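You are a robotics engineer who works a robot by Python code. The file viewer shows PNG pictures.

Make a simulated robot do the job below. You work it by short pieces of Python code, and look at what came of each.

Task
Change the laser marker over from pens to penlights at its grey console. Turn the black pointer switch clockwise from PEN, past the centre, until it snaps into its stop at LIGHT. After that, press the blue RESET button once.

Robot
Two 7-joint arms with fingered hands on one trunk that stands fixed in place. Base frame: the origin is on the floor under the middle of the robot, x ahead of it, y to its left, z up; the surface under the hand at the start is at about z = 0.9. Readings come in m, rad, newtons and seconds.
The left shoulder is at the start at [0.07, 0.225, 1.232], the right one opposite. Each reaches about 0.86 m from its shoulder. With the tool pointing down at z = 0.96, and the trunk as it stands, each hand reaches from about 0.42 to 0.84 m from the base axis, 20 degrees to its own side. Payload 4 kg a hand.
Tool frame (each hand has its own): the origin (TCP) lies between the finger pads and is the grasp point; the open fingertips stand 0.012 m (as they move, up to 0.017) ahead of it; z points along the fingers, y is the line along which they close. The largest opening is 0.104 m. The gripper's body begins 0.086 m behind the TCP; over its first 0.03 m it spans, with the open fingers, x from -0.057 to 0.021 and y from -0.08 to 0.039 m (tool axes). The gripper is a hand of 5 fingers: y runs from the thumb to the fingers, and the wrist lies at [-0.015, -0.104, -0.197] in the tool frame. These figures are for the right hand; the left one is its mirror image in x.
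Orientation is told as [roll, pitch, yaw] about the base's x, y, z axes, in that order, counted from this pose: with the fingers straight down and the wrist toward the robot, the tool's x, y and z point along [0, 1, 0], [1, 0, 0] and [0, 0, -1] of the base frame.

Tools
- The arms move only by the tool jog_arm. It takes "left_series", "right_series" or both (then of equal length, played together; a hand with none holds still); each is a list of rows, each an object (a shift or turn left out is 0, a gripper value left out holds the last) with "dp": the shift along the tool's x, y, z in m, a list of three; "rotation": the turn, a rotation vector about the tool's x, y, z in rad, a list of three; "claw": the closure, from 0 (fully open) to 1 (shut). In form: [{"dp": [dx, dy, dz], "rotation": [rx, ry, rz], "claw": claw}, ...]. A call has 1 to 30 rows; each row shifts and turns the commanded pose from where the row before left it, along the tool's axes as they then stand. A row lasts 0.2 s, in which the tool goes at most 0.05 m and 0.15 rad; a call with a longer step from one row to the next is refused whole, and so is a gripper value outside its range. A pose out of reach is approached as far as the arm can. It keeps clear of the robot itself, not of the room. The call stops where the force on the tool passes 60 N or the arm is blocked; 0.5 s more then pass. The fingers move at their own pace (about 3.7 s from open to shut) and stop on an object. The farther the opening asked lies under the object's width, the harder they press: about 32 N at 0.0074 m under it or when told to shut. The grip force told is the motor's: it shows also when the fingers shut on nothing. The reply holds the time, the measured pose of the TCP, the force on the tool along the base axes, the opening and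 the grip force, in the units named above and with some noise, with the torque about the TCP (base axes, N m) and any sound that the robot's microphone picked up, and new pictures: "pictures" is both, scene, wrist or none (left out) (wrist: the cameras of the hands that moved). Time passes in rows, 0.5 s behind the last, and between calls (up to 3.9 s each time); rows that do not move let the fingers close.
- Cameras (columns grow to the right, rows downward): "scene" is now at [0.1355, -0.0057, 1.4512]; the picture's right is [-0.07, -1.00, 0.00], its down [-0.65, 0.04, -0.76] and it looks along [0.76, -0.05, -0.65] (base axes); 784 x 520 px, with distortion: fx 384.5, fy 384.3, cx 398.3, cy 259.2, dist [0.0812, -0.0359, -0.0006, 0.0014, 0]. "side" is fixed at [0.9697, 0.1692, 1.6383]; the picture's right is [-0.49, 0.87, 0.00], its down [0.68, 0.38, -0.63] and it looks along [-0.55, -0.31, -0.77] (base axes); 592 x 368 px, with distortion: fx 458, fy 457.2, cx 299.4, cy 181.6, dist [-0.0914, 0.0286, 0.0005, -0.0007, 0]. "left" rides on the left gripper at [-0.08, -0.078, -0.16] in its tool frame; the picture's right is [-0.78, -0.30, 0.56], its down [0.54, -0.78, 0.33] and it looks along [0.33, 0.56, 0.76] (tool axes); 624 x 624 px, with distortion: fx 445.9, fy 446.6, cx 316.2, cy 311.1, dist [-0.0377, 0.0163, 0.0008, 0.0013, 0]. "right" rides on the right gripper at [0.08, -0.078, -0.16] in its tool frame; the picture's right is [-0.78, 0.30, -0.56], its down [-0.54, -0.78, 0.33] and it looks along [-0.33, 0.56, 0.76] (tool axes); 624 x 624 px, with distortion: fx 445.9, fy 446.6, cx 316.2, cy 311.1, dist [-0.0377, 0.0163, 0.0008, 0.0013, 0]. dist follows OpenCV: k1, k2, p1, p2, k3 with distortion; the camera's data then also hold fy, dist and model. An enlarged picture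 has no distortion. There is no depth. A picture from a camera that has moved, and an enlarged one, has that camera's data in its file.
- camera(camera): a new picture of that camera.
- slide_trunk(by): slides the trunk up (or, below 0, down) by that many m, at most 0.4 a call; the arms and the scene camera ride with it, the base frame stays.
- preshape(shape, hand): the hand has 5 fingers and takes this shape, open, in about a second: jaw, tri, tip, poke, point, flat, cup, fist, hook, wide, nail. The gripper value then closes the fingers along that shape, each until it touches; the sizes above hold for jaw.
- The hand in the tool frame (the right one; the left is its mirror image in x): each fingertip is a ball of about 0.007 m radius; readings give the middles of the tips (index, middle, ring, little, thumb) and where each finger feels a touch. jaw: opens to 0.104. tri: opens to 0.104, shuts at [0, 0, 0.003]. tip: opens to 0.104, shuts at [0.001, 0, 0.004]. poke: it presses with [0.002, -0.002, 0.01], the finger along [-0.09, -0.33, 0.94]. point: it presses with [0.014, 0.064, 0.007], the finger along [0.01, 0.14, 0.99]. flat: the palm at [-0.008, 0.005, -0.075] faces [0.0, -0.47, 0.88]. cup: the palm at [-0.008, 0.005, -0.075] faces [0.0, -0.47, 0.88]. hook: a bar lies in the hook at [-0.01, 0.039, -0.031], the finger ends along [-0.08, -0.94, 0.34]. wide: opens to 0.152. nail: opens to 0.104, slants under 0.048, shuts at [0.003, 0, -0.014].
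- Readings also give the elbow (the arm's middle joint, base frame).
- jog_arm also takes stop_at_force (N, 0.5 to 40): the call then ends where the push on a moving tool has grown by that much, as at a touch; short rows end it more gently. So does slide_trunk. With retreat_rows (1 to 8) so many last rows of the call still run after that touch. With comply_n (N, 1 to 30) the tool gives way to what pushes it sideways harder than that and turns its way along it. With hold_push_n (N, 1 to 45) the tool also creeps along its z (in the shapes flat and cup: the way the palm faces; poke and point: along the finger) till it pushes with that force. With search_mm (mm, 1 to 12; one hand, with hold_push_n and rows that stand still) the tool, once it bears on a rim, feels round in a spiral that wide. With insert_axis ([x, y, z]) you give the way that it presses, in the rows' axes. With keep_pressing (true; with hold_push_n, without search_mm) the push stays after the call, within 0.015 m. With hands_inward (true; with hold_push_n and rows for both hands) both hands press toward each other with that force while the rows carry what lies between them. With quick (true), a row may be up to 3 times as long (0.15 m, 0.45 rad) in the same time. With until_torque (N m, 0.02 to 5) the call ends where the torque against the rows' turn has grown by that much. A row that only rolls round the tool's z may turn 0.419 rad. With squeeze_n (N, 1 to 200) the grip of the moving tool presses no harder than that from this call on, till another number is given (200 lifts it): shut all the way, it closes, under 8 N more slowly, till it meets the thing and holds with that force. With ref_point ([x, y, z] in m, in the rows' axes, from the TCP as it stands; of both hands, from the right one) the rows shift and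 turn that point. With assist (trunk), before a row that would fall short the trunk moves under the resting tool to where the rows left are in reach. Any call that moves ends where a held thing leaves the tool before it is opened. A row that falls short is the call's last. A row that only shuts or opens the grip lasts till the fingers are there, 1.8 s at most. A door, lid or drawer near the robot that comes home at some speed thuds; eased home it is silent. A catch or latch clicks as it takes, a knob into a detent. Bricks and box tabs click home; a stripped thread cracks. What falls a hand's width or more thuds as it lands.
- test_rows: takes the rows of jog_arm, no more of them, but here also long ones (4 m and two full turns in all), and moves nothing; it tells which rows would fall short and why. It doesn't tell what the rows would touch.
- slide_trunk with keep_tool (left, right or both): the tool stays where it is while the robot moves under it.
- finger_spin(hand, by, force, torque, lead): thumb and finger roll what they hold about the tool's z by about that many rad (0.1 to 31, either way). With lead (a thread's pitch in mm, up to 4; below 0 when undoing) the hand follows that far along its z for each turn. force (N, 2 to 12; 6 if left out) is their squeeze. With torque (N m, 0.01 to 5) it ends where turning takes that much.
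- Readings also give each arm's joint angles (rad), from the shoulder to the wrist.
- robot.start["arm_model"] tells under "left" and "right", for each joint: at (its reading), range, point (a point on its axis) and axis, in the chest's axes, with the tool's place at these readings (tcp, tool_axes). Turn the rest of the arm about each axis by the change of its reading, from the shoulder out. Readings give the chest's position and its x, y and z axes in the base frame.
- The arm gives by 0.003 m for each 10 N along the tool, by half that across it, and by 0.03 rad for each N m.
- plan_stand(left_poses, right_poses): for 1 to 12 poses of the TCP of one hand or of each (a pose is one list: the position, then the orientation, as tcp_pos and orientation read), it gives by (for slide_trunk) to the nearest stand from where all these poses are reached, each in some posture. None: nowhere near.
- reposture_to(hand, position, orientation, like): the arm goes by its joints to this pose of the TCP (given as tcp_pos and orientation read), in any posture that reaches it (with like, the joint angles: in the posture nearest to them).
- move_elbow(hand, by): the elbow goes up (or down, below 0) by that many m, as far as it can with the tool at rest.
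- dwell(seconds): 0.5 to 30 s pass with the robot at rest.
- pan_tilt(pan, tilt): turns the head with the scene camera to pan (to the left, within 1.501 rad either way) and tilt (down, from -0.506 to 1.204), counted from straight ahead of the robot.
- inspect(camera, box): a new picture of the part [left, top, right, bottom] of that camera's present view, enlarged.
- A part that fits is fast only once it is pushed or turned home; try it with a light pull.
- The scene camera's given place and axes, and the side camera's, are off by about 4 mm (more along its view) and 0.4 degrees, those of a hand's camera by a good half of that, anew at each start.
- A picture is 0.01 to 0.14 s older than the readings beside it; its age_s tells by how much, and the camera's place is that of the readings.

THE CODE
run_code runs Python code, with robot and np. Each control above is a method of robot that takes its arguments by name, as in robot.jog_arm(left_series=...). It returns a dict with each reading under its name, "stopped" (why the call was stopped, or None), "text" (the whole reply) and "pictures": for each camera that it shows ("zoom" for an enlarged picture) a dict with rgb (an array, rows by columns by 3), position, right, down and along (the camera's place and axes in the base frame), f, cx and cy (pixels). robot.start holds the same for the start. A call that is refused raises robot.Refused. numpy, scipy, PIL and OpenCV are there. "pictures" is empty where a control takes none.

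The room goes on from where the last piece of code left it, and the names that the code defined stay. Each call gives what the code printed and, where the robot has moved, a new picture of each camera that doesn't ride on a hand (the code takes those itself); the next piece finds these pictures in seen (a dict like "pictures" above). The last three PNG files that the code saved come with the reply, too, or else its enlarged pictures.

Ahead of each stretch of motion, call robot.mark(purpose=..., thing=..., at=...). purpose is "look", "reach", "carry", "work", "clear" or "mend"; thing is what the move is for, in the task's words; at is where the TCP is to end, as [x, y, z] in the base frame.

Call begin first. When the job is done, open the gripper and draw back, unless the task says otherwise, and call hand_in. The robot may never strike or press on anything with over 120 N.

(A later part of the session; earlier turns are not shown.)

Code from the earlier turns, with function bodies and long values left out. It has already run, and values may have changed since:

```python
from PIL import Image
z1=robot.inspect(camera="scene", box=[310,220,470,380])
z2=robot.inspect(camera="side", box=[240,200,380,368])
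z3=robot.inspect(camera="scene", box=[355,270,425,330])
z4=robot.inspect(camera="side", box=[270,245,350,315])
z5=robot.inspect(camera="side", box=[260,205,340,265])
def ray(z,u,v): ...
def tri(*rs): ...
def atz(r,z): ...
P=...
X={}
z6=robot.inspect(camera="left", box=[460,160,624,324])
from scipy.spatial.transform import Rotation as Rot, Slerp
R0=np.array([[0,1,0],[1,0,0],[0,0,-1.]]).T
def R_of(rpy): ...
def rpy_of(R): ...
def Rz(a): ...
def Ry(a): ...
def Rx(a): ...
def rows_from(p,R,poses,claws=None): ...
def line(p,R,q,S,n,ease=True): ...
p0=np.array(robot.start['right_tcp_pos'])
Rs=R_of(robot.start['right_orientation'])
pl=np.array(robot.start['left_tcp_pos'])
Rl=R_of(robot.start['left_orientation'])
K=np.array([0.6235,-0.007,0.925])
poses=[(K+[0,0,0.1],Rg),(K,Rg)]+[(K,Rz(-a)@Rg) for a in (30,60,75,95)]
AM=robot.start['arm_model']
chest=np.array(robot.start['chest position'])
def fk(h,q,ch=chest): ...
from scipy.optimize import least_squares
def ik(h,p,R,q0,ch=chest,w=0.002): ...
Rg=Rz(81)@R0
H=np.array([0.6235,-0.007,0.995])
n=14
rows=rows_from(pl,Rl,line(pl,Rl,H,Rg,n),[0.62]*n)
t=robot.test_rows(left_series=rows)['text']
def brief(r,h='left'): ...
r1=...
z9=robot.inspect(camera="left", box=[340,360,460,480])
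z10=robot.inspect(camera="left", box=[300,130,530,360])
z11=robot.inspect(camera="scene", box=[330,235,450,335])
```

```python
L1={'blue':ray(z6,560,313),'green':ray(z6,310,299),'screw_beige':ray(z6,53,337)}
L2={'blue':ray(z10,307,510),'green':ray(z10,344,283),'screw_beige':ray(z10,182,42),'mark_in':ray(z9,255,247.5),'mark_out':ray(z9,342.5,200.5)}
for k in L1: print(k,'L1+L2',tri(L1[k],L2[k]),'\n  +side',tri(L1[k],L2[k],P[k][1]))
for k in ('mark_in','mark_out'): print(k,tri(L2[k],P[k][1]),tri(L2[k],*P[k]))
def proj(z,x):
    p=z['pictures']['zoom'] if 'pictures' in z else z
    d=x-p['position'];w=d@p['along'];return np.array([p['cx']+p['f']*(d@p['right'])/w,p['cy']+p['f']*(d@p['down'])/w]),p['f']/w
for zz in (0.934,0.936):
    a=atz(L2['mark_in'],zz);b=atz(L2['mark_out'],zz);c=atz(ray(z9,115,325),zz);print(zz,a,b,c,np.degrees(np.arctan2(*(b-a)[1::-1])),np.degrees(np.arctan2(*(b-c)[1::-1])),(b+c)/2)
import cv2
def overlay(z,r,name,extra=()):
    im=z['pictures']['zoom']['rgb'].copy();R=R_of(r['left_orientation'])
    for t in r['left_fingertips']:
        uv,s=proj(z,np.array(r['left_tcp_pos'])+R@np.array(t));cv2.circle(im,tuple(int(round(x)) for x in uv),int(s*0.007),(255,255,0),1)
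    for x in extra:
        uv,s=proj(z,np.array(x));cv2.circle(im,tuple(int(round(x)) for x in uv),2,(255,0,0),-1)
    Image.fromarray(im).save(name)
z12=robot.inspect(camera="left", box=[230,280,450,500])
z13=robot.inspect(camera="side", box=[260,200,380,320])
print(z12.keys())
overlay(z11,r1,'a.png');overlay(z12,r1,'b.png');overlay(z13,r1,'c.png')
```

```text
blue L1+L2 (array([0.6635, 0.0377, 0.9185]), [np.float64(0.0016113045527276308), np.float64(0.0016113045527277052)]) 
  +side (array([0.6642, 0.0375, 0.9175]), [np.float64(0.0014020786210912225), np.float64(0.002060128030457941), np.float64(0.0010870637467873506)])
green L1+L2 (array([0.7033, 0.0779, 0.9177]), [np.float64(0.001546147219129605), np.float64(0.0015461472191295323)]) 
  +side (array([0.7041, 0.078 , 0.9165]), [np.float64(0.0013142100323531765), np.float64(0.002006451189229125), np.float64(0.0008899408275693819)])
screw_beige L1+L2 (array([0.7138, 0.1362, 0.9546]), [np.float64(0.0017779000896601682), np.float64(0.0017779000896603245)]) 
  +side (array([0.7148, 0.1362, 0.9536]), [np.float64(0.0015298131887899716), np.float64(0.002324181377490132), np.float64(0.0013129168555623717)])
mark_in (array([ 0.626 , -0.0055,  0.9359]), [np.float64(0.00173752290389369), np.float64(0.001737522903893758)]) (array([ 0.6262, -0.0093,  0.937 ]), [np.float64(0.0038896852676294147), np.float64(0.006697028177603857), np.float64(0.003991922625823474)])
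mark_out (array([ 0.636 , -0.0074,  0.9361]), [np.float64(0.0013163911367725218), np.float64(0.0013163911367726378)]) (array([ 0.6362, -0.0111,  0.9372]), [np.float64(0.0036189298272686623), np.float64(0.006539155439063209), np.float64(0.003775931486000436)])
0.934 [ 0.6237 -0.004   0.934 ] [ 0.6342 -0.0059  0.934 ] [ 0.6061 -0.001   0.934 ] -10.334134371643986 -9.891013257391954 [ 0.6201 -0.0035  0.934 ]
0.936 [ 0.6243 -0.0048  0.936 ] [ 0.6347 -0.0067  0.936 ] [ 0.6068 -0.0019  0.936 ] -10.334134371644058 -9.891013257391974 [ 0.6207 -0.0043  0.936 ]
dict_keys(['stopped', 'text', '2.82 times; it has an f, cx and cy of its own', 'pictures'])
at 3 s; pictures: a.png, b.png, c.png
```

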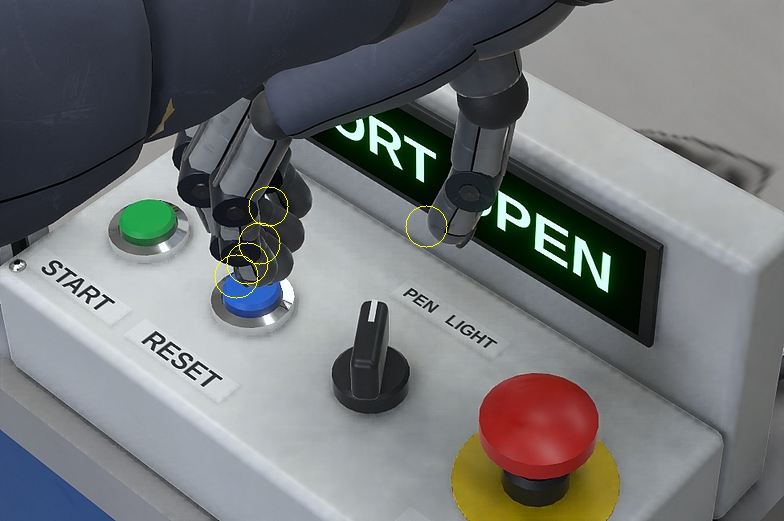

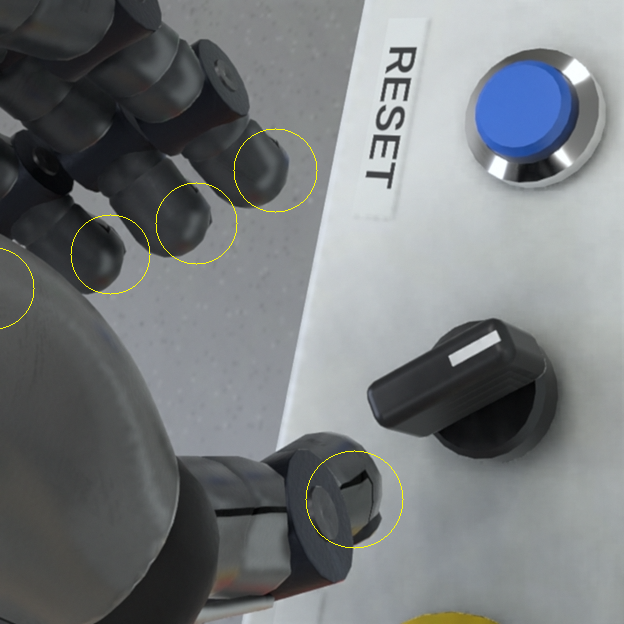

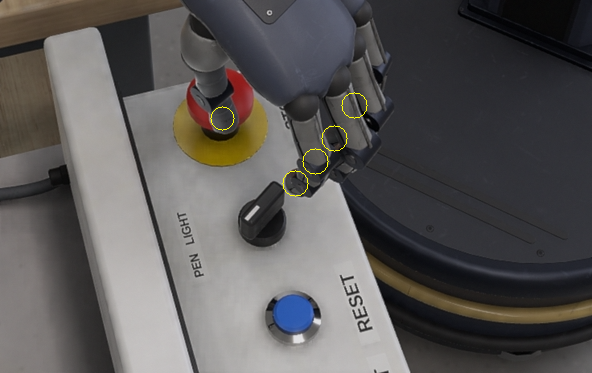

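```python
obs=[('scene',z3,'blue',160,178),('side',z4,'blue',345,295),('left',z6,'blue',560,313),('left',z10,'blue',307,510),
('scene',z1,'green',238,186),('side',z2,'green',340,291),('left',z6,'green',310,299),('left',z10,'green',344,283),
('scene',z1,'screw_beige',136,133),('side',z2,'screw_beige',411,325),('left',z6,'screw_beige',53,337),('left',z10,'screw_beige',182,42),
('scene',z3,'mark_in',359,232),('side',z4,'mark_in',284,117),('left',z9,'mark_in',255,247.5),
('scene',z3,'mark_out',364.5,197),('side',z4,'mark_out',265,137),('left',z9,'mark_out',342.5,200.5),
('scene',z3,'knob_back_top',350,298),('side',z4,'knob_back_top',317,80),('left',z9,'knob_back_top',115,325),
('scene',z3,'red',639,390),('side',z5,'red',268,161),('scene',z1,'yellow',482,352),('side',z5,'yellow',269,223),
('scene',z1,'screwR',466,438),('side',z5,'screwR',398,103),
('scene',z3,'base',359,318),('side',z4,'base',291,139),('left',z9,'base',318,299)]
X['base']=np.array([0.622,-0.005,0.914])
Rr=R_of(r1['left_orientation']);tips=[np.array(r1['left_tcp_pos'])+Rr@np.array(t) for t in r1['left_fingertips']]
fix=[('left',z12,tips[0],250,169),('left',z12,tips[1],173,219),('left',z12,tips[2],88,256),('scene',z11,tips[4],450,225),('scene',z11,tips[0],292,203),('side',z13,tips[4],223,119)]
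names=sorted({o[2] for o in obs});cams=['scene','side','left']
def projc(z,x,c):
    p=z['pictures']['zoom'];M=np.array([p['right'],p['down'],p['along']])
    d=Rot.from_rotvec(c[3:]).apply(M@(x-p['position'])-c[:3])
    return np.array([p['cx']+p['f']*d[0]/d[2],p['cy']+p['f']*d[1]/d[2]]),p['f']/d[2]
def f(v):
    C=dict(zip(cams,v[:18].reshape(3,6)));Q=dict(zip(names,v[18:].reshape(-1,3)));r=[]
    for c,z,k,u,w in obs:
        uv,s=projc(z,Q[k],C[c]);r+=list((uv-[u,w])/s/0.0005)
    for c,z,x,u,w in fix:
        uv,s=projc(z,x,C[c]);r+=list((uv-[u,w])/s/0.0015)
    for c in cams:
        k=0.6 if c=='left' else 1
        r+=list(C[c]/(k*np.array([.003,.003,.005,.006,.006,.006])))
    return r
s=least_squares(f,np.r_[np.zeros(18),np.ravel([X[k] for k in names])],x_scale=1e-3)
C=dict(zip(cams,s.x[:18].reshape(3,6)));Q=dict(zip(names,s.x[18:].reshape(-1,3)))
print(s.cost,C)
for k in names: print(k,Q[k])
d=Q['mark_out']-Q['knob_back_top'];print('bar',np.degrees(np.arctan2(d[1],d[0])),(Q['mark_out']+Q['knob_back_top'])/2)
d=Q['green']-Q['yellow'];print('row',np.degrees(np.arctan2(d[1],d[0])))
```

```text
10.906399969013476 {'scene': array([-0.0046, -0.0004,  0.0069,  0.0027,  0.0059,  0.0029]), 'side': array([ 0.    , -0.0004,  0.0007, -0.0006,  0.0015,  0.0001]), 'left': array([ 0.0031,  0.0004, -0.0021,  0.0001,  0.0013,  0.0013])}
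base [ 0.6226 -0.0071  0.913 ]
blue [0.6642 0.0354 0.916 ]
green [0.7043 0.0761 0.9157]
knob_back_top [ 0.609  -0.0047  0.9347]
mark_in [ 0.6267 -0.0075  0.9352]
mark_out [ 0.6367 -0.0093  0.9354]
red [ 0.5756 -0.0613  0.9402]
screwR [ 0.519  -0.0472  0.908 ]
screw_beige [0.7149 0.1342 0.9528]
yellow [ 0.5754 -0.0611  0.9058]
bar -9.35348473713766 [ 0.6228 -0.007   0.935 ]
row 46.7996429336747
at 3 s; pictures: none, as the robot has not moved
```

```python
K=np.array([0.6227,-0.0070,0.930]);Rg=Rz(80.4)@R0
pm=np.array(r1['left_tcp_pos']);Rm=R_of(r1['left_orientation'])
robot.mark(purpose="reach",thing="black pointer switch",at=K.tolist())
r2=robot.jog_arm(left_series=rows_from(pm,Rm,line(pm,Rm,K,Rg,6),[0.72]*6),pictures="wrist");brief(r2)
za=robot.inspect(camera="left", box=[230,280,450,500]);zb=robot.inspect(camera="scene", box=[340,255,440,335])
```

```text
t 5.0 stopped None
  tcp_pos [0.6251, -0.0084, 0.9316]
  orientation [-0.001, 0.002, 1.407]
  contact_force [0.2, 0.3, -1.1]
  ft_torque [-0.03, 0.01, 0.01]
  finger_gap 0.0294
  finger_force 0.1
  fingertips [[-0.0057, 0.0214, 0.0041], [0.0113, 0.0212, 0.0041], [0.0276, 0.022, 0.0002], [0.043, 0.0241, -0.012], [0.0002, -0.0231, 0.0028]]
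  joint angles [1.415, -0.3, -1.703, 0.539, 1.068, -1.812, 2.238]
at 5 s; pictures: scene, side, 029_zoom.png, 030_zoom.png
```

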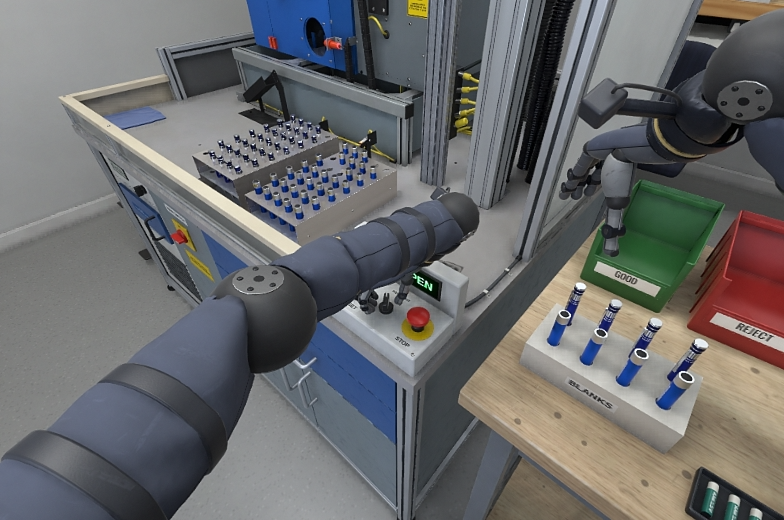

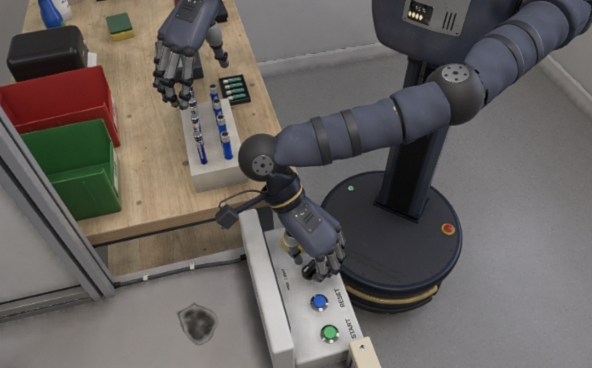

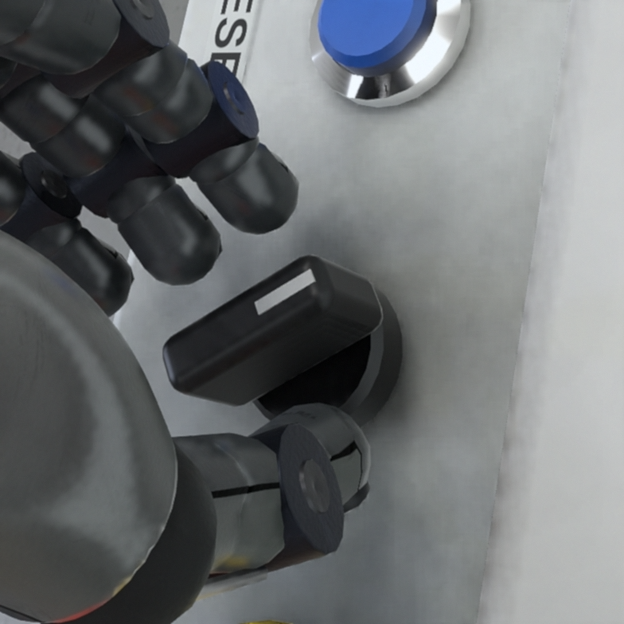

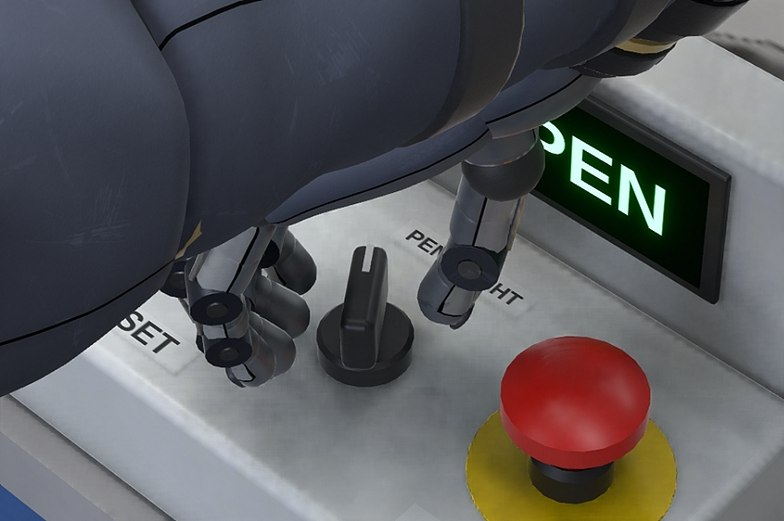

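```python
def rayc(cam,z,u,v):
    p=z['pictures']['zoom'];M=np.array([p['right'],p['down'],p['along']]);c=C[cam]
    d=M.T@Rot.from_rotvec(-c[3:]).apply([(u-p['cx'])/p['f'],(v-p['cy'])/p['f'],1]);return p['position']+M.T@c[:3],d/np.linalg.norm(d)
a=atz(rayc('left',za,313,275),0.9354);b=atz(rayc('left',za,256,309),0.9352);print(a,b)
Kc=Q['base']+((a-Q['mark_out'])+(b-Q['mark_in']))/2
pm=np.array(r2['left_tcp_pos']);Rm=R_of(r2['left_orientation'])
off=Rm.T@(Kc-pm);print(Kc,off)
if np.abs(off[:2]).max()<0.005:
    robot.mark(purpose="reach",thing="black pointer switch",at=[float(Kc[0]),float(Kc[1]),0.930])
    r3=robot.jog_arm(left_series=[{'dp':[off[0]*0.5,off[1],0.0012],'claw':1},{'claw':1},{},{},{}],squeeze_n=25,pictures="wrist");print(r3['text'])
    za=robot.inspect(camera="left", box=[230,280,450,500]);zb=robot.inspect(camera="scene", box=[340,255,440,335])
```

```text
[ 0.639  -0.0127  0.9354] [ 0.6284 -0.0107  0.9352]
[ 0.6247 -0.0104  0.913 ] [ 0.0001 -0.002   0.0186]
time: 6.5
left_tcp_pos: [0.6239, -0.0079, 0.9294]
left_orientation: [-0.001, 0.0, 1.407]
left_contact_force: [-0.4, 2.3, 0.5]
left_mean force: [0.12, 0.7, 0.07]
left_ft_torque: [0.04, -0.02, 0.07]
left_finger_gap: 0.0073
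left_finger_force: 24.6
left_shape: jaw
left_fingertips: [[-0.0057, 0.0105, 0.0045], [0.011, 0.0118, 0.0044], [0.0267, 0.0054, -0.0002], [0.0423, 0.0064, -0.012], [-0.0008, -0.0089, 0.0017]]
left_touch: [[-0.0062, 0.0062, 0.0046], [0.0105, 0.0061, 0.0038], -, -, [0.0001, -0.0045, 0.0015]]
left_joint angles: [1.41, -0.307, -1.705, 0.529, 1.066, -1.808, 2.236]
left_elbow: [0.3729, 0.1067, 1.18]
right_tcp_pos: [0.5261, -0.2601, 1.1673]
right_orientation: [0.001, 0.0, 0.0]
right_contact_force: [0.3, 0.6, 0.5]
right_mean force: [0.12, 0.05, 0.08]
right_ft_torque: [0.02, -0.03, 0.01]
right_finger_gap: 0.1036
right_finger_force: 0.0
right_shape: jaw
right_fingertips: [[0.0062, 0.0581, 0.0032], [-0.0109, 0.0589, 0.0041], [-0.0286, 0.0597, -0.0001], [-0.0431, 0.0568, -0.0194], [0.0005, -0.0584, 0.002]]
right_joint angles: [1.232, 0.897, -0.674, 2.002, -2.065, 1.813, -2.365]
right_elbow: [0.2769, -0.4729, 1.1743]
left joints allow a turn about the tool's z of: [3.316, 0.0]
trunk travel left (down, up): [-0.727, 0.213]
chest position: [-0.0011, -0.0011, 1.2323]
chest axes: [[1.0, 0.0001, -0.0002], [-0.0001, 1.0, 0.0001], [0.0002, -0.0001, 1.0]]
head pan, tilt: [-0.066, 0.712]
at 6 s; pictures: scene, side, 033_zoom.png, 034_zoom.png
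```

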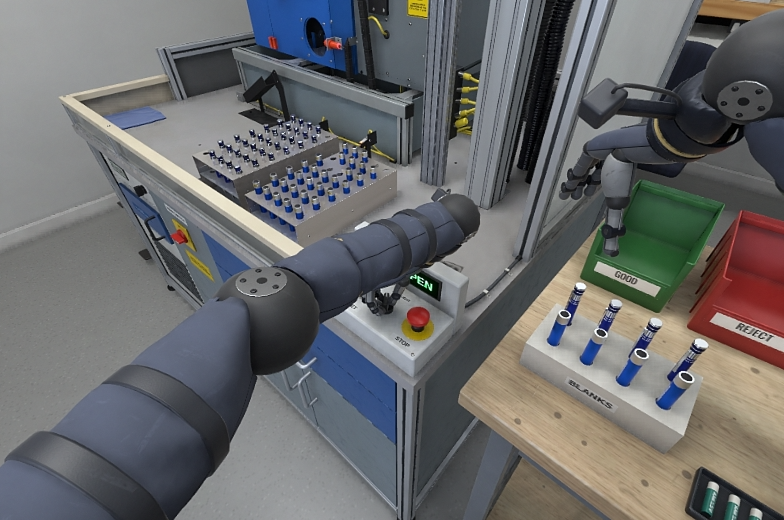

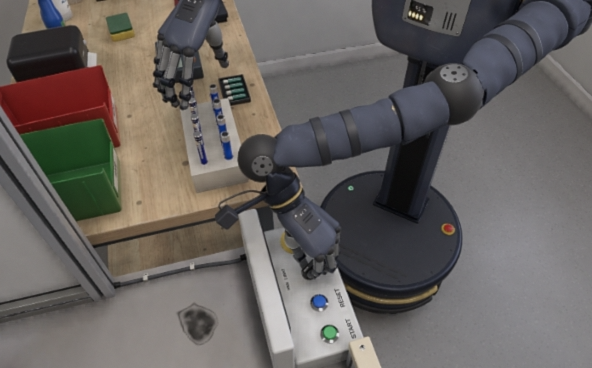

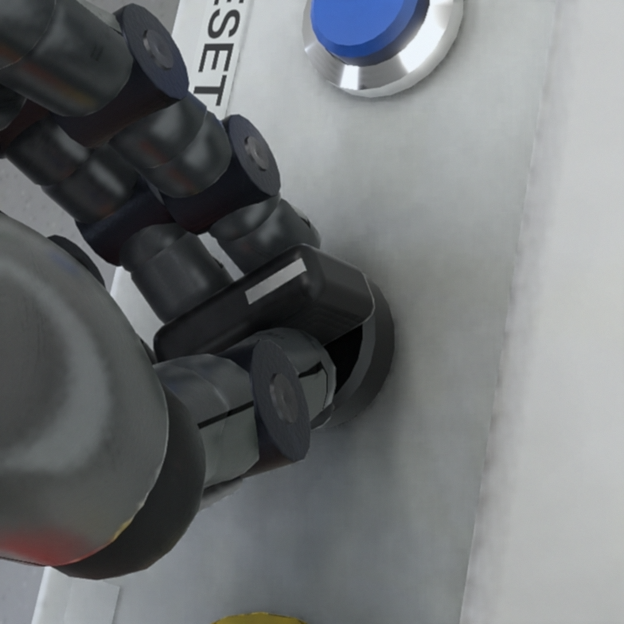

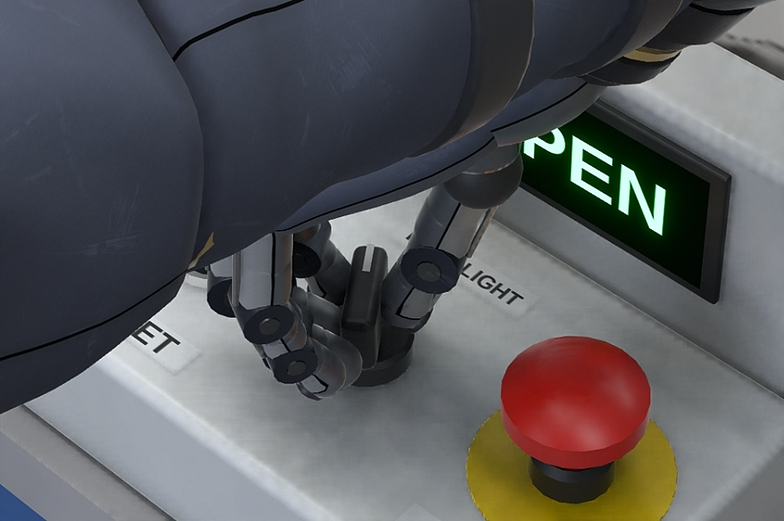

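```python
steps=[0.05,0.08]+[0.09]*8+[0.07,0.06,0.05,0.04,0.04,0.03,0.03]
print(sum(steps))
rows=[{'rotation':[0,0,a]} for a in steps]
t=robot.test_rows(left_series=rows)['text'];print(t)
if t.startswith('every row'):
    robot.mark(purpose="work",thing="black pointer switch",at=list(r3['left_tcp_pos']))
    r4=robot.jog_arm(left_series=rows,until_torque=0.5,ref_point=[0.0005,0.0008,0],pictures="wrist");print(r4['text'])
    za=robot.inspect(camera="left", box=[230,280,450,500]);zb=robot.inspect(camera="scene", box=[330,235,450,335]);zc=robot.inspect(camera="side", box=[270,235,350,315])
```

```text
1.17
every row is in reach
left fingertips at the last pose, as now bent (base frame): [[0.635, -0.013, 0.925], [0.632, 0.004, 0.925], [0.622, 0.018, 0.929], [0.62, 0.033, 0.941], [0.614, -0.012, 0.927]]
time: 10.4
left_tcp_pos: [0.6223, -0.0088, 0.9281]
left_orientation: [0.001, -0.003, 0.232]
left_contact_force: [-1.7, 2.7, 0.4]
left_ft_torque: [0.02, -0.05, -0.11]
left_finger_gap: 0.0054
left_finger_force: 25.3
left_shape: jaw
left_fingertips: [[-0.0027, 0.0099, 0.0046], [0.0094, 0.0115, 0.0032], [0.0267, 0.0054, -0.0002], [0.0421, 0.0061, -0.012], [-0.0008, -0.0089, 0.0017]]
left_touch: [[-0.0016, 0.0056, 0.0045], [0.0094, 0.006, 0.0029], -, -, [-0.0002, -0.0047, 0.002]]
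left_joint angles: [1.414, 0.171, -1.679, 1.375, 0.787, -1.374, 1.576]
left_elbow: [0.3942, 0.2631, 1.1785]
right_tcp_pos: [0.5258, -0.2599, 1.1674]
right_orientation: [0.001, 0.0, 0.0]
right_contact_force: [-0.2, -0.6, 0.0]
right_ft_torque: [0.02, -0.01, -0.03]
right_finger_gap: 0.1036
right_finger_force: 0.0
right_shape: jaw
right_fingertips: [[0.0062, 0.0581, 0.0032], [-0.0109, 0.0589, 0.0041], [-0.0286, 0.0597, -0.0001], [-0.0431, 0.0568, -0.0194], [0.0005, -0.0584, 0.002]]
right_joint angles: [1.234, 0.897, -0.674, 2.002, -2.065, 1.815, -2.365]
right_elbow: [0.2769, -0.4729, 1.1743]
left joints allow a turn about the tool's z of: [2.269, -1.222]
trunk travel left (down, up): [-0.727, 0.213]
chest position: [-0.0014, -0.001, 1.2321]
chest axes: [[1.0, 0.0001, 0.0001], [-0.0001, 1.0, 0.0], [-0.0001, 0.0, 1.0]]
head pan, tilt: [-0.066, 0.712]
heard: click
at 10 s; pictures: scene, side, 038_zoom.png, 039_zoom.png, 040_zoom.png
```

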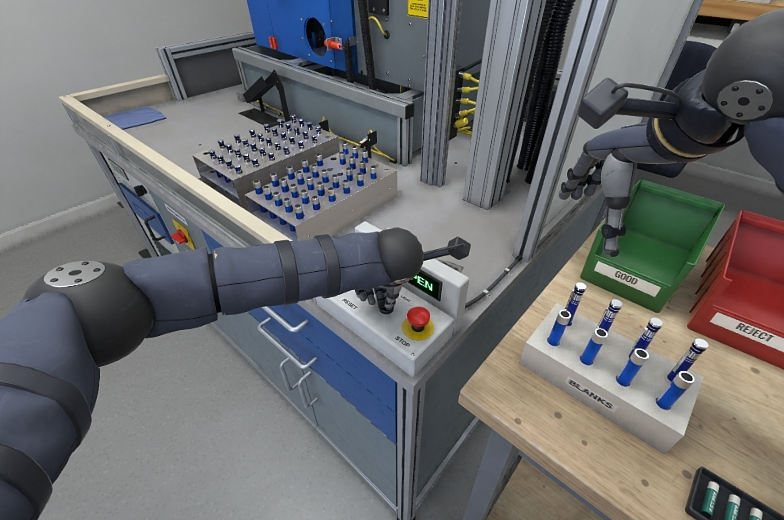

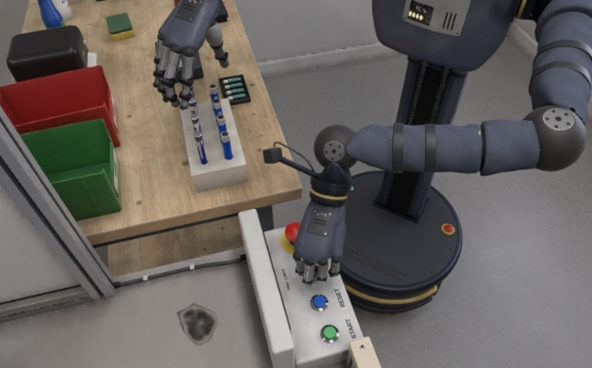

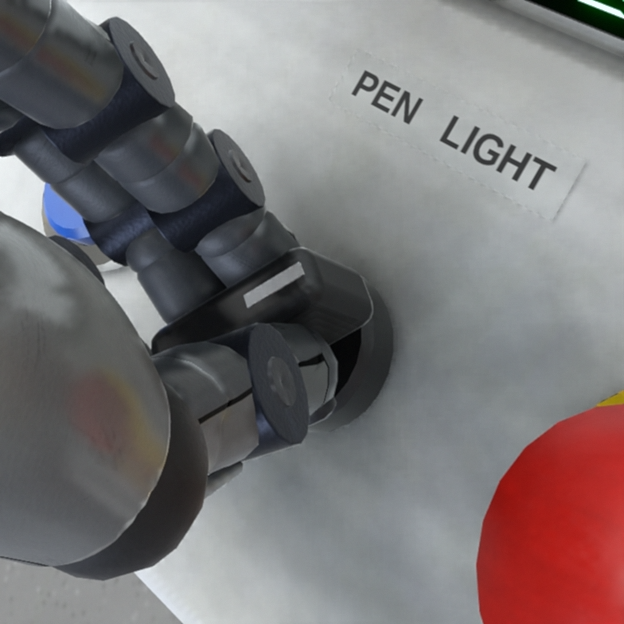

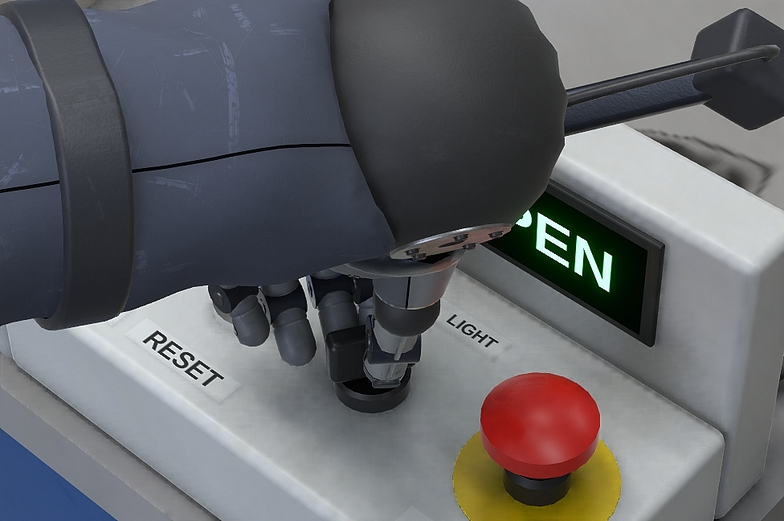

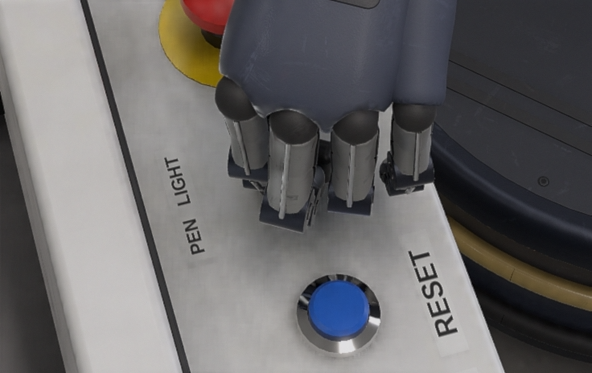

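```python
def mark_angle(z,box):
    im=z['pictures']['zoom']['rgb'].astype(float).mean(2)
    m=(im>box[2]).astype(np.uint8);n,lab=cv2.connectedComponents(m);l=lab[box[1],box[0]]
    vs,us=np.nonzero(lab==l);assert l>0 and len(us)<5000,(l,len(us))
    pts=np.array([atz(rayc('left',z,u,v),0.9353)[:2] for u,v in zip(us,vs)]);c=pts.mean(0)
    w,V=np.linalg.eigh(np.cov((pts-c).T));d=V[:,1];d*=np.sign(d@[0.73,-0.68])
    return np.degrees(np.arctan2(d[1],d[0])),c,len(us)
print('start',mark_angle(z9,(300,223,140)))
print('now',mark_angle(za,(274,285,110)))
```

```text
start (np.float64(-9.872071726526466), array([ 0.6317, -0.0082]), 2070)
now (np.float64(-77.42257577905256), array([ 0.6224, -0.0201]), 839)
at 10 s; pictures: none, as the robot has not moved
```

```python
robot.mark(purpose="work",thing="black pointer switch",at=list(r4['left_tcp_pos']))
r5=robot.jog_arm(left_series=[{'rotation':[0,0,0.02]}]*7,until_torque=0.2,ref_point=[0.0005,0.0008,0],pictures="wrist");brief(r5);print([l for l in r5['text'].split('\n') if 'heard' in l or 'touch' in l])
za=robot.inspect(camera="left", box=[230,280,450,500])
```

```text
t 12.1 stopped None
  tcp_pos [0.6223, -0.006, 0.9289]
  orientation [0.003, -0.003, 0.097]
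  contact_force [-3.1, 3.5, 0.8]
  ft_torque [0.01, -0.01, -0.01]
  finger_gap 0.0055
  finger_force 24.9
  fingertips [[-0.0044, 0.0097, 0.0039], [0.0094, 0.0102, 0.0026], [0.0267, 0.0054, -0.0002], [0.0421, 0.0061, -0.012], [-0.0022, -0.0098, 0.0021]]
  joint angles [1.415, 0.215, -1.682, 1.414, 0.785, -1.29, 1.464]
['left_touch: [[-0.0049, 0.0063, 0.0049], [0.0102, 0.0058, 0.0027], -, -, [-0.0023, -0.0038, 0.0023]]']
at 12 s; pictures: scene, side, 043_zoom.png
```

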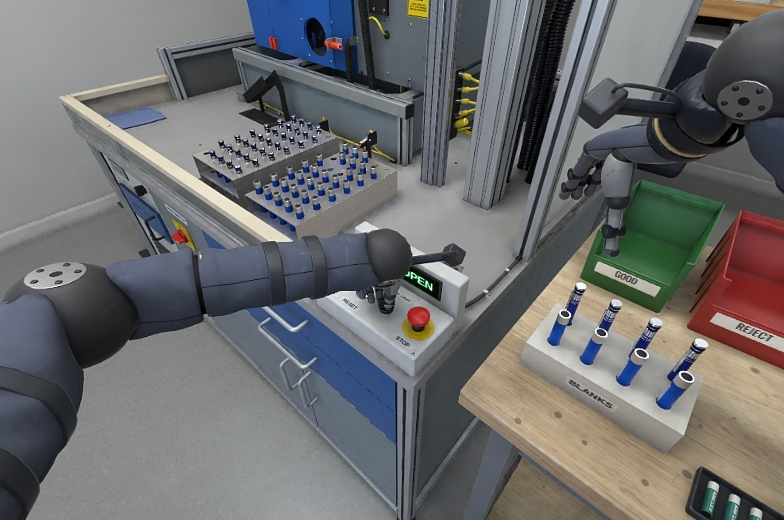

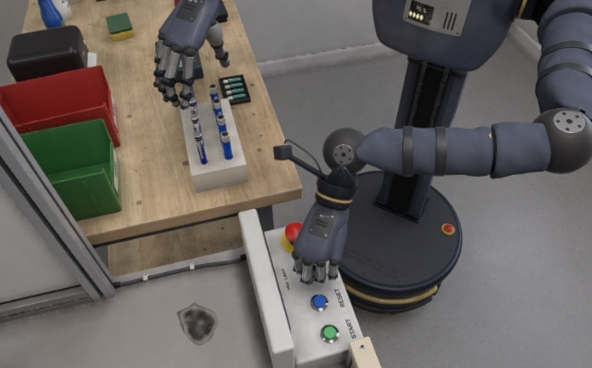

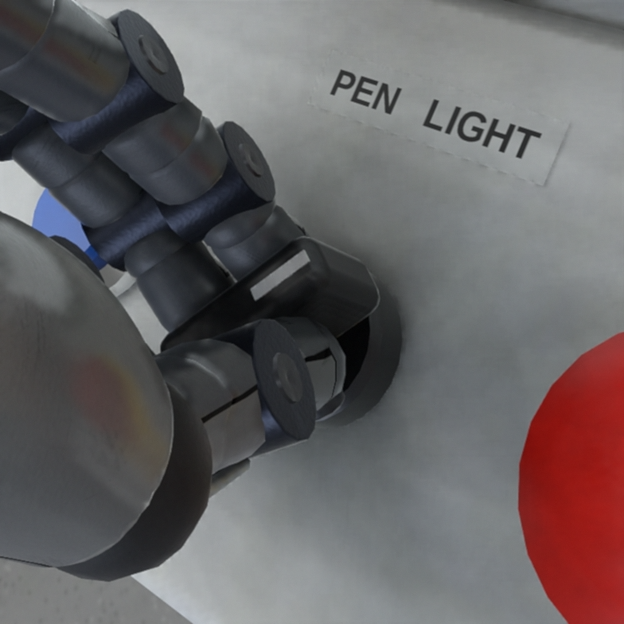

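```python
print('now',mark_angle(za,(280,275,100)))
```

```text
now (np.float64(-79.75947703730083), array([ 0.6225, -0.0173]), 825)
at 12 s; pictures: none, as the robot has not moved
```

```python
pm=np.array(r5['left_tcp_pos']);Rm=R_of(r5['left_orientation'])
Rp=Rz(np.degrees(r5['left_orientation'][2]))@R0
B=Q['blue'].copy()
HB=np.array([B[0],B[1],0.962])-Rp@np.array([-0.002,-0.002,0])
wp=[pm,pm,pm,pm+[0,0,0.003],pm+[0,0,0.015],pm+[0.003,0.003,0.029],pm+[0.014,0.014,0.037],pm+[0.028,0.029,0.038],HB+[-0.004,-0.004,0.002],HB]
rows=rows_from(pm,Rm,[(q,Rm) for q in wp[:4]]+[(q,Rp) for q in wp[4:]],[0.72]*len(wp))
robot.mark(purpose="clear",thing="black pointer switch",at=HB.tolist())
r6=robot.jog_arm(left_series=rows);brief(r6);print([l for l in r6['text'].split('\n') if 'heard' in l or 'touch' in l])
if r6['stopped'] is None:
    robot.mark(purpose="reach",thing="blue RESET button",at=HB.tolist())
    r7=robot.preshape(shape="poke",hand="left");brief(r7);print([l for l in r7['text'].split('\n') if 'heard' in l or 'touch' in l])
za=robot.inspect(camera="left", box=[230,250,600,620]);zb=robot.inspect(camera="scene", box=[310,225,450,345]);zc=robot.inspect(camera="side", box=[260,220,390,350])
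```

```text
t 15.8 stopped None
  tcp_pos [0.6657, 0.0339, 0.9603]
  orientation [-0.008, -0.002, 0.097]
  contact_force [0.3, -0.4, 1.0]
  ft_torque [0.04, 0.02, -0.03]
  finger_gap 0.03
  finger_force 0.0
  fingertips [[-0.0057, 0.0209, 0.0038], [0.0106, 0.021, 0.0037], [0.0269, 0.0229, 0.0002], [0.0429, 0.0241, -0.0115], [0.0002, -0.0234, 0.0023]]
  joint angles [1.47, 0.283, -1.646, 1.326, 0.876, -1.216, 1.306]
[]
t 17.4 stopped None
  tcp_pos [0.6652, 0.0344, 0.9605]
  orientation [-0.008, -0.002, 0.097]
  contact_force [-0.5, 0.4, -0.2]
  ft_torque [0.0, -0.03, 0.01]
  finger_gap 0.0
  finger_force 0.1
  fingertips [[-0.0018, 0.0054, 0.0049], [0.009, -0.004, -0.043], [0.0253, -0.0057, -0.0502], [0.0392, -0.0089, -0.0558], [-0.0118, -0.0001, -0.0391]]
  joint angles [1.47, 0.283, -1.646, 1.328, 0.876, -1.218, 1.309]
[]
at 17 s; pictures: scene, side, 047_zoom.png, 048_zoom.png, 049_zoom.png
```

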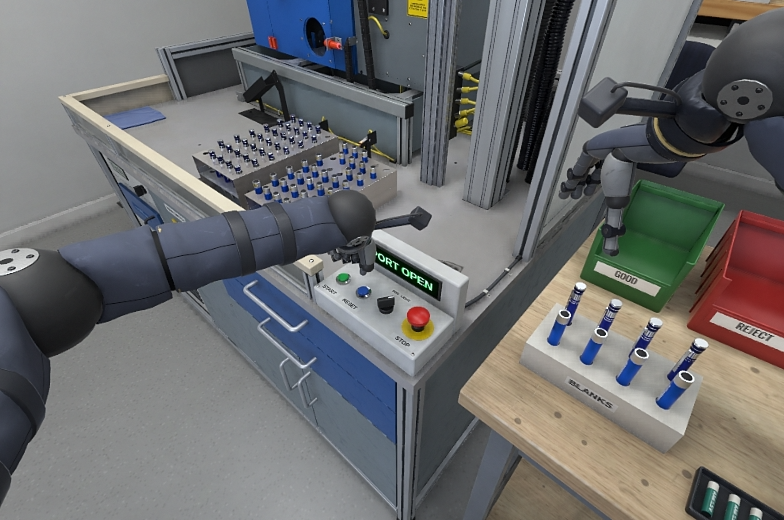

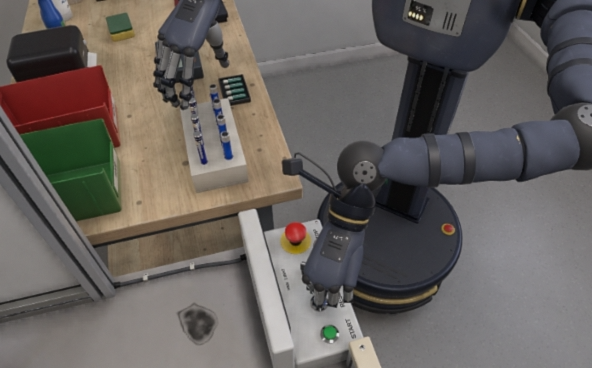

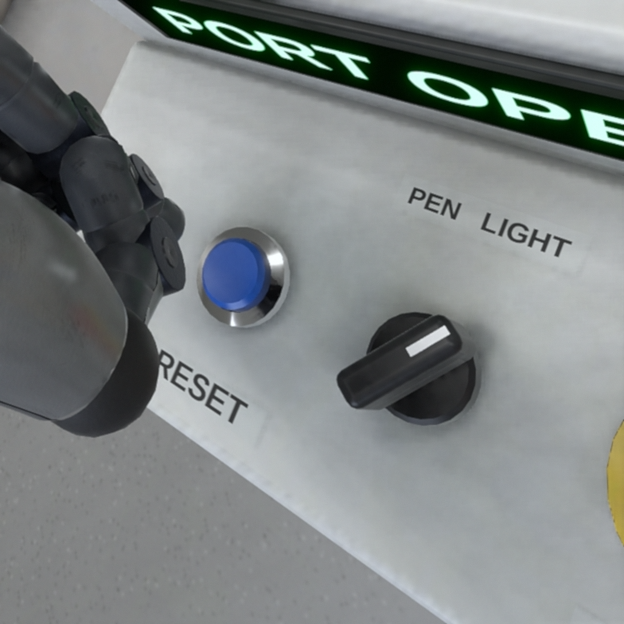

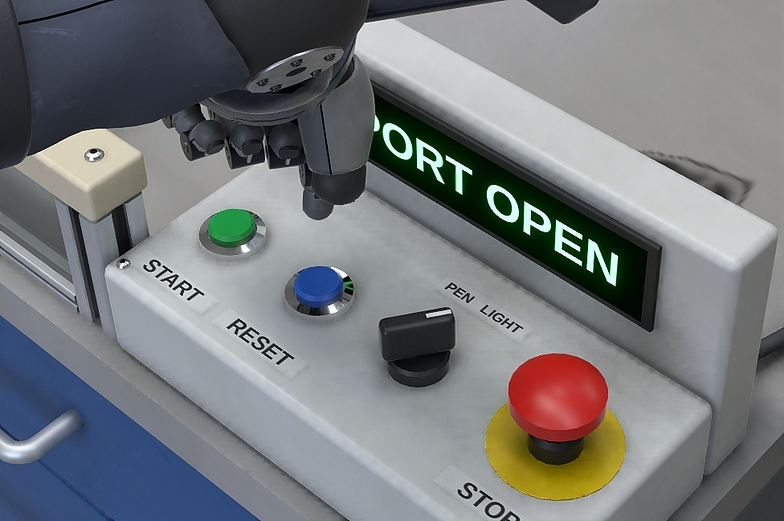

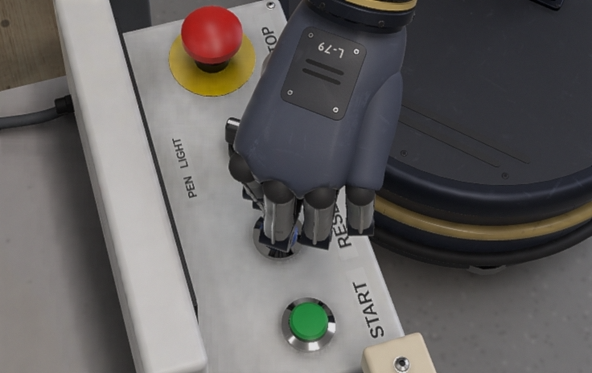

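```python
print('knob',mark_angle(za,(428,341,130)))
b=atz(rayc('left',za,231,274),0.916);print('blue',b,Q['blue'],tri(rayc('left',za,231,274),rayc('left',z10,307,510),rayc('side',z4,345,295)))
pm=np.array(r7['left_tcp_pos']);Rm=R_of(r7['left_orientation'])
tip=pm+Rm@np.array(r7['left_fingertips'][0]);print('tip',tip, projc(zb,tip,C['scene']),projc(za,tip,C['left']),projc(zb,Q['blue'],C['scene']))
zd=robot.inspect(camera="scene", box=[340,250,390,305]);print(projc(zd,tip,C['scene']))
```

```text
knob (np.float64(-79.46092386499028), array([ 0.6236, -0.017 ]), 497)
blue [0.663  0.0344 0.916 ] [0.6642 0.0354 0.916 ] (array([0.6638, 0.0352, 0.9151]), [np.float64(0.0005475116414204119), np.float64(0.0006485170028232441), np.float64(0.00015493023392620936)])
tip [0.6708 0.0331 0.9556] (array([318.2894, 207.1144]), np.float64(2323.411526524124)) (array([159.1441, 221.53  ]), np.float64(3696.517606772269)) (array([318.4956, 282.9995]), np.float64(2257.672447959999))
(array([373.8811, 215.3968]), np.float64(5060.352774341055))
at 17 s; pictures: 051_zoom.png
```

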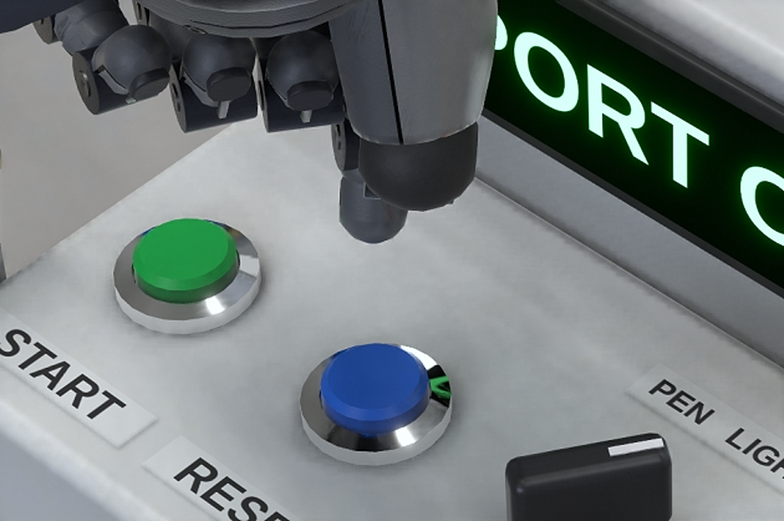

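```python
d=np.array([0.6648,0.035,0])-np.array([tip[0],tip[1],0])
pre=pm+d+[0,0,-0.026]
robot.mark(purpose="reach",thing="blue RESET button",at=pre.tolist())
r8=robot.jog_arm(left_series=rows_from(pm,Rm,[(pm+d*0.5+[0,0,-0.008],Rm),(pm+d*0.9+[0,0,-0.019],Rm),(pre,Rm)]));brief(r8)
pm=np.array(r8['left_tcp_pos']);Rm=R_of(r8['left_orientation']);tip=pm+Rm@np.array(r8['left_fingertips'][0]);print('tip',tip)
if r8['stopped'] is None and np.linalg.norm(tip[:2]-[0.6642,0.035])<0.004:
    robot.mark(purpose="work",thing="blue RESET button",at=(pm+[0,0,-0.012]).tolist())
    dn=lambda s:{'dp':(Rm.T@np.array([0,0,-s])).tolist()}
    r9=robot.jog_arm(left_series=[dn(0.003)]*2+[dn(0.0015)]*9,stop_at_force=9);print(r9['text'])
    za=robot.inspect(camera="left", box=[230,280,450,500]);zd=robot.inspect(camera="scene", box=[340,260,390,310])
```

```text
t 18.5 stopped None
  tcp_pos [0.6594, 0.0362, 0.9349]
  orientation [-0.004, -0.003, 0.099]
  contact_force [0.1, 0.8, 0.2]
  ft_torque [0.02, -0.04, 0.01]
  finger_gap 0.0
  finger_force 0.0
  fingertips [[-0.0029, -0.0022, 0.0022], [0.0087, -0.004, -0.0471], [0.0247, -0.0062, -0.0544], [0.0372, -0.0093, -0.0617], [-0.0058, -0.0043, -0.0411]]
  joint angles [1.426, 0.291, -1.66, 1.342, 0.829, -1.197, 1.339]
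tip [0.6575 0.0331 0.9327]
at 18 s; pictures: scene, side
```

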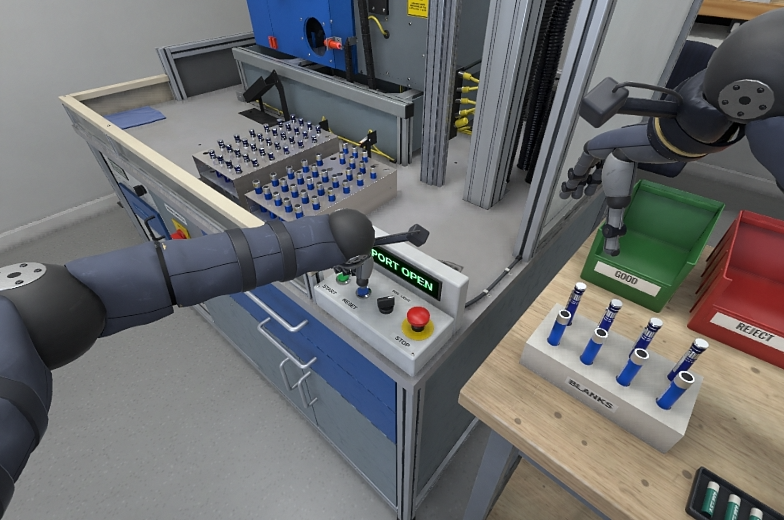

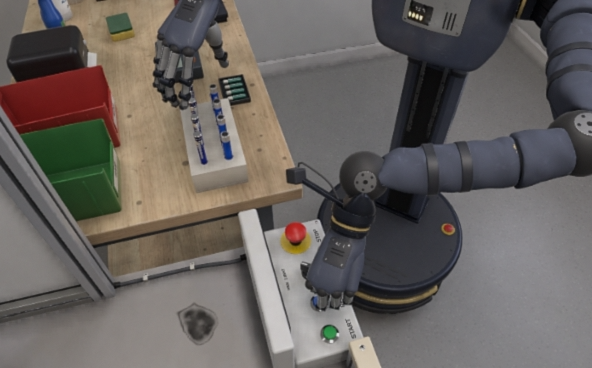

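```python
d=np.array([0.6645,0.035,0])-np.array([tip[0],tip[1],0])
mv=lambda v:{'dp':(Rm.T@np.array(v)).tolist()}
robot.mark(purpose="work",thing="blue RESET button",at=(pm+d+[0,0,-0.014]).tolist())
rows=[mv(d*0.55+[0,0,-0.002]),mv(d*0.45+[0,0,-0.003]),mv([0,0,-0.003])]+[mv([0,0,-0.0015])]*9
r9=robot.jog_arm(left_series=rows,stop_at_force=9);print(r9['text'])
za=robot.inspect(camera="left", box=[230,280,450,500]);zd=robot.inspect(camera="scene", box=[340,260,390,310])
print('tip',np.array(r9['left_tcp_pos'])+R_of(r9['left_orientation'])@np.array(r9['left_fingertips'][0]))
```

```text
time: 21.6
left_tcp_pos: [0.6652, 0.0377, 0.9229]
left_orientation: [-0.008, 0.0, 0.098]
left_contact_force: [-1.0, -0.8, 4.1]
left_ft_torque: [0.0, -0.03, -0.02]
left_finger_gap: 0.0
left_finger_force: 0.2
left_shape: poke
left_fingertips: [[-0.0016, 0.0017, 0.003], [0.0087, -0.004, -0.0471], [0.0247, -0.0062, -0.0544], [0.0372, -0.0093, -0.0617], [-0.0062, -0.0025, -0.0409]]
left_touch: [[-0.0058, 0.0045, 0.0107], -, -, -, -]
left_joint angles: [1.4, 0.278, -1.656, 1.292, 0.817, -1.164, 1.319]
left_elbow: [0.3884, 0.2973, 1.172]
right_tcp_pos: [0.5256, -0.2615, 1.1675]
right_orientation: [0.001, 0.0, 0.0]
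right_contact_force: [-0.3, 0.4, -0.2]
right_ft_torque: [-0.01, -0.02, 0.02]
right_finger_gap: 0.1036
right_finger_force: 0.1
right_shape: jaw
right_fingertips: [[0.0062, 0.0581, 0.0032], [-0.0109, 0.0589, 0.0041], [-0.0286, 0.0597, -0.0001], [-0.0431, 0.0568, -0.0194], [0.0005, -0.0584, 0.002]]
right_joint angles: [1.234, 0.899, -0.674, 2.002, -2.063, 1.815, -2.365]
right_elbow: [0.2755, -0.4751, 1.1717]
left joints allow a turn about the tool's z of: [1.745, -1.222]
trunk travel left (down, up): [-0.726, 0.214]
chest position: [-0.002, -0.0002, 1.2307]
chest axes: [[1.0, -0.0002, 0.0005], [0.0002, 1.0, 0.0001], [-0.0005, -0.0001, 1.0]]
head pan, tilt: [-0.066, 0.712]
heard: click
stopped in row 12 (left hand): the force on the tool changed by as much as was asked; the commanded pose now lies on the row's line, as far along as the tool got
tip [0.6671 0.0363 0.9199]
at 22 s; pictures: scene, side, 055_zoom.png, 056_zoom.png
```

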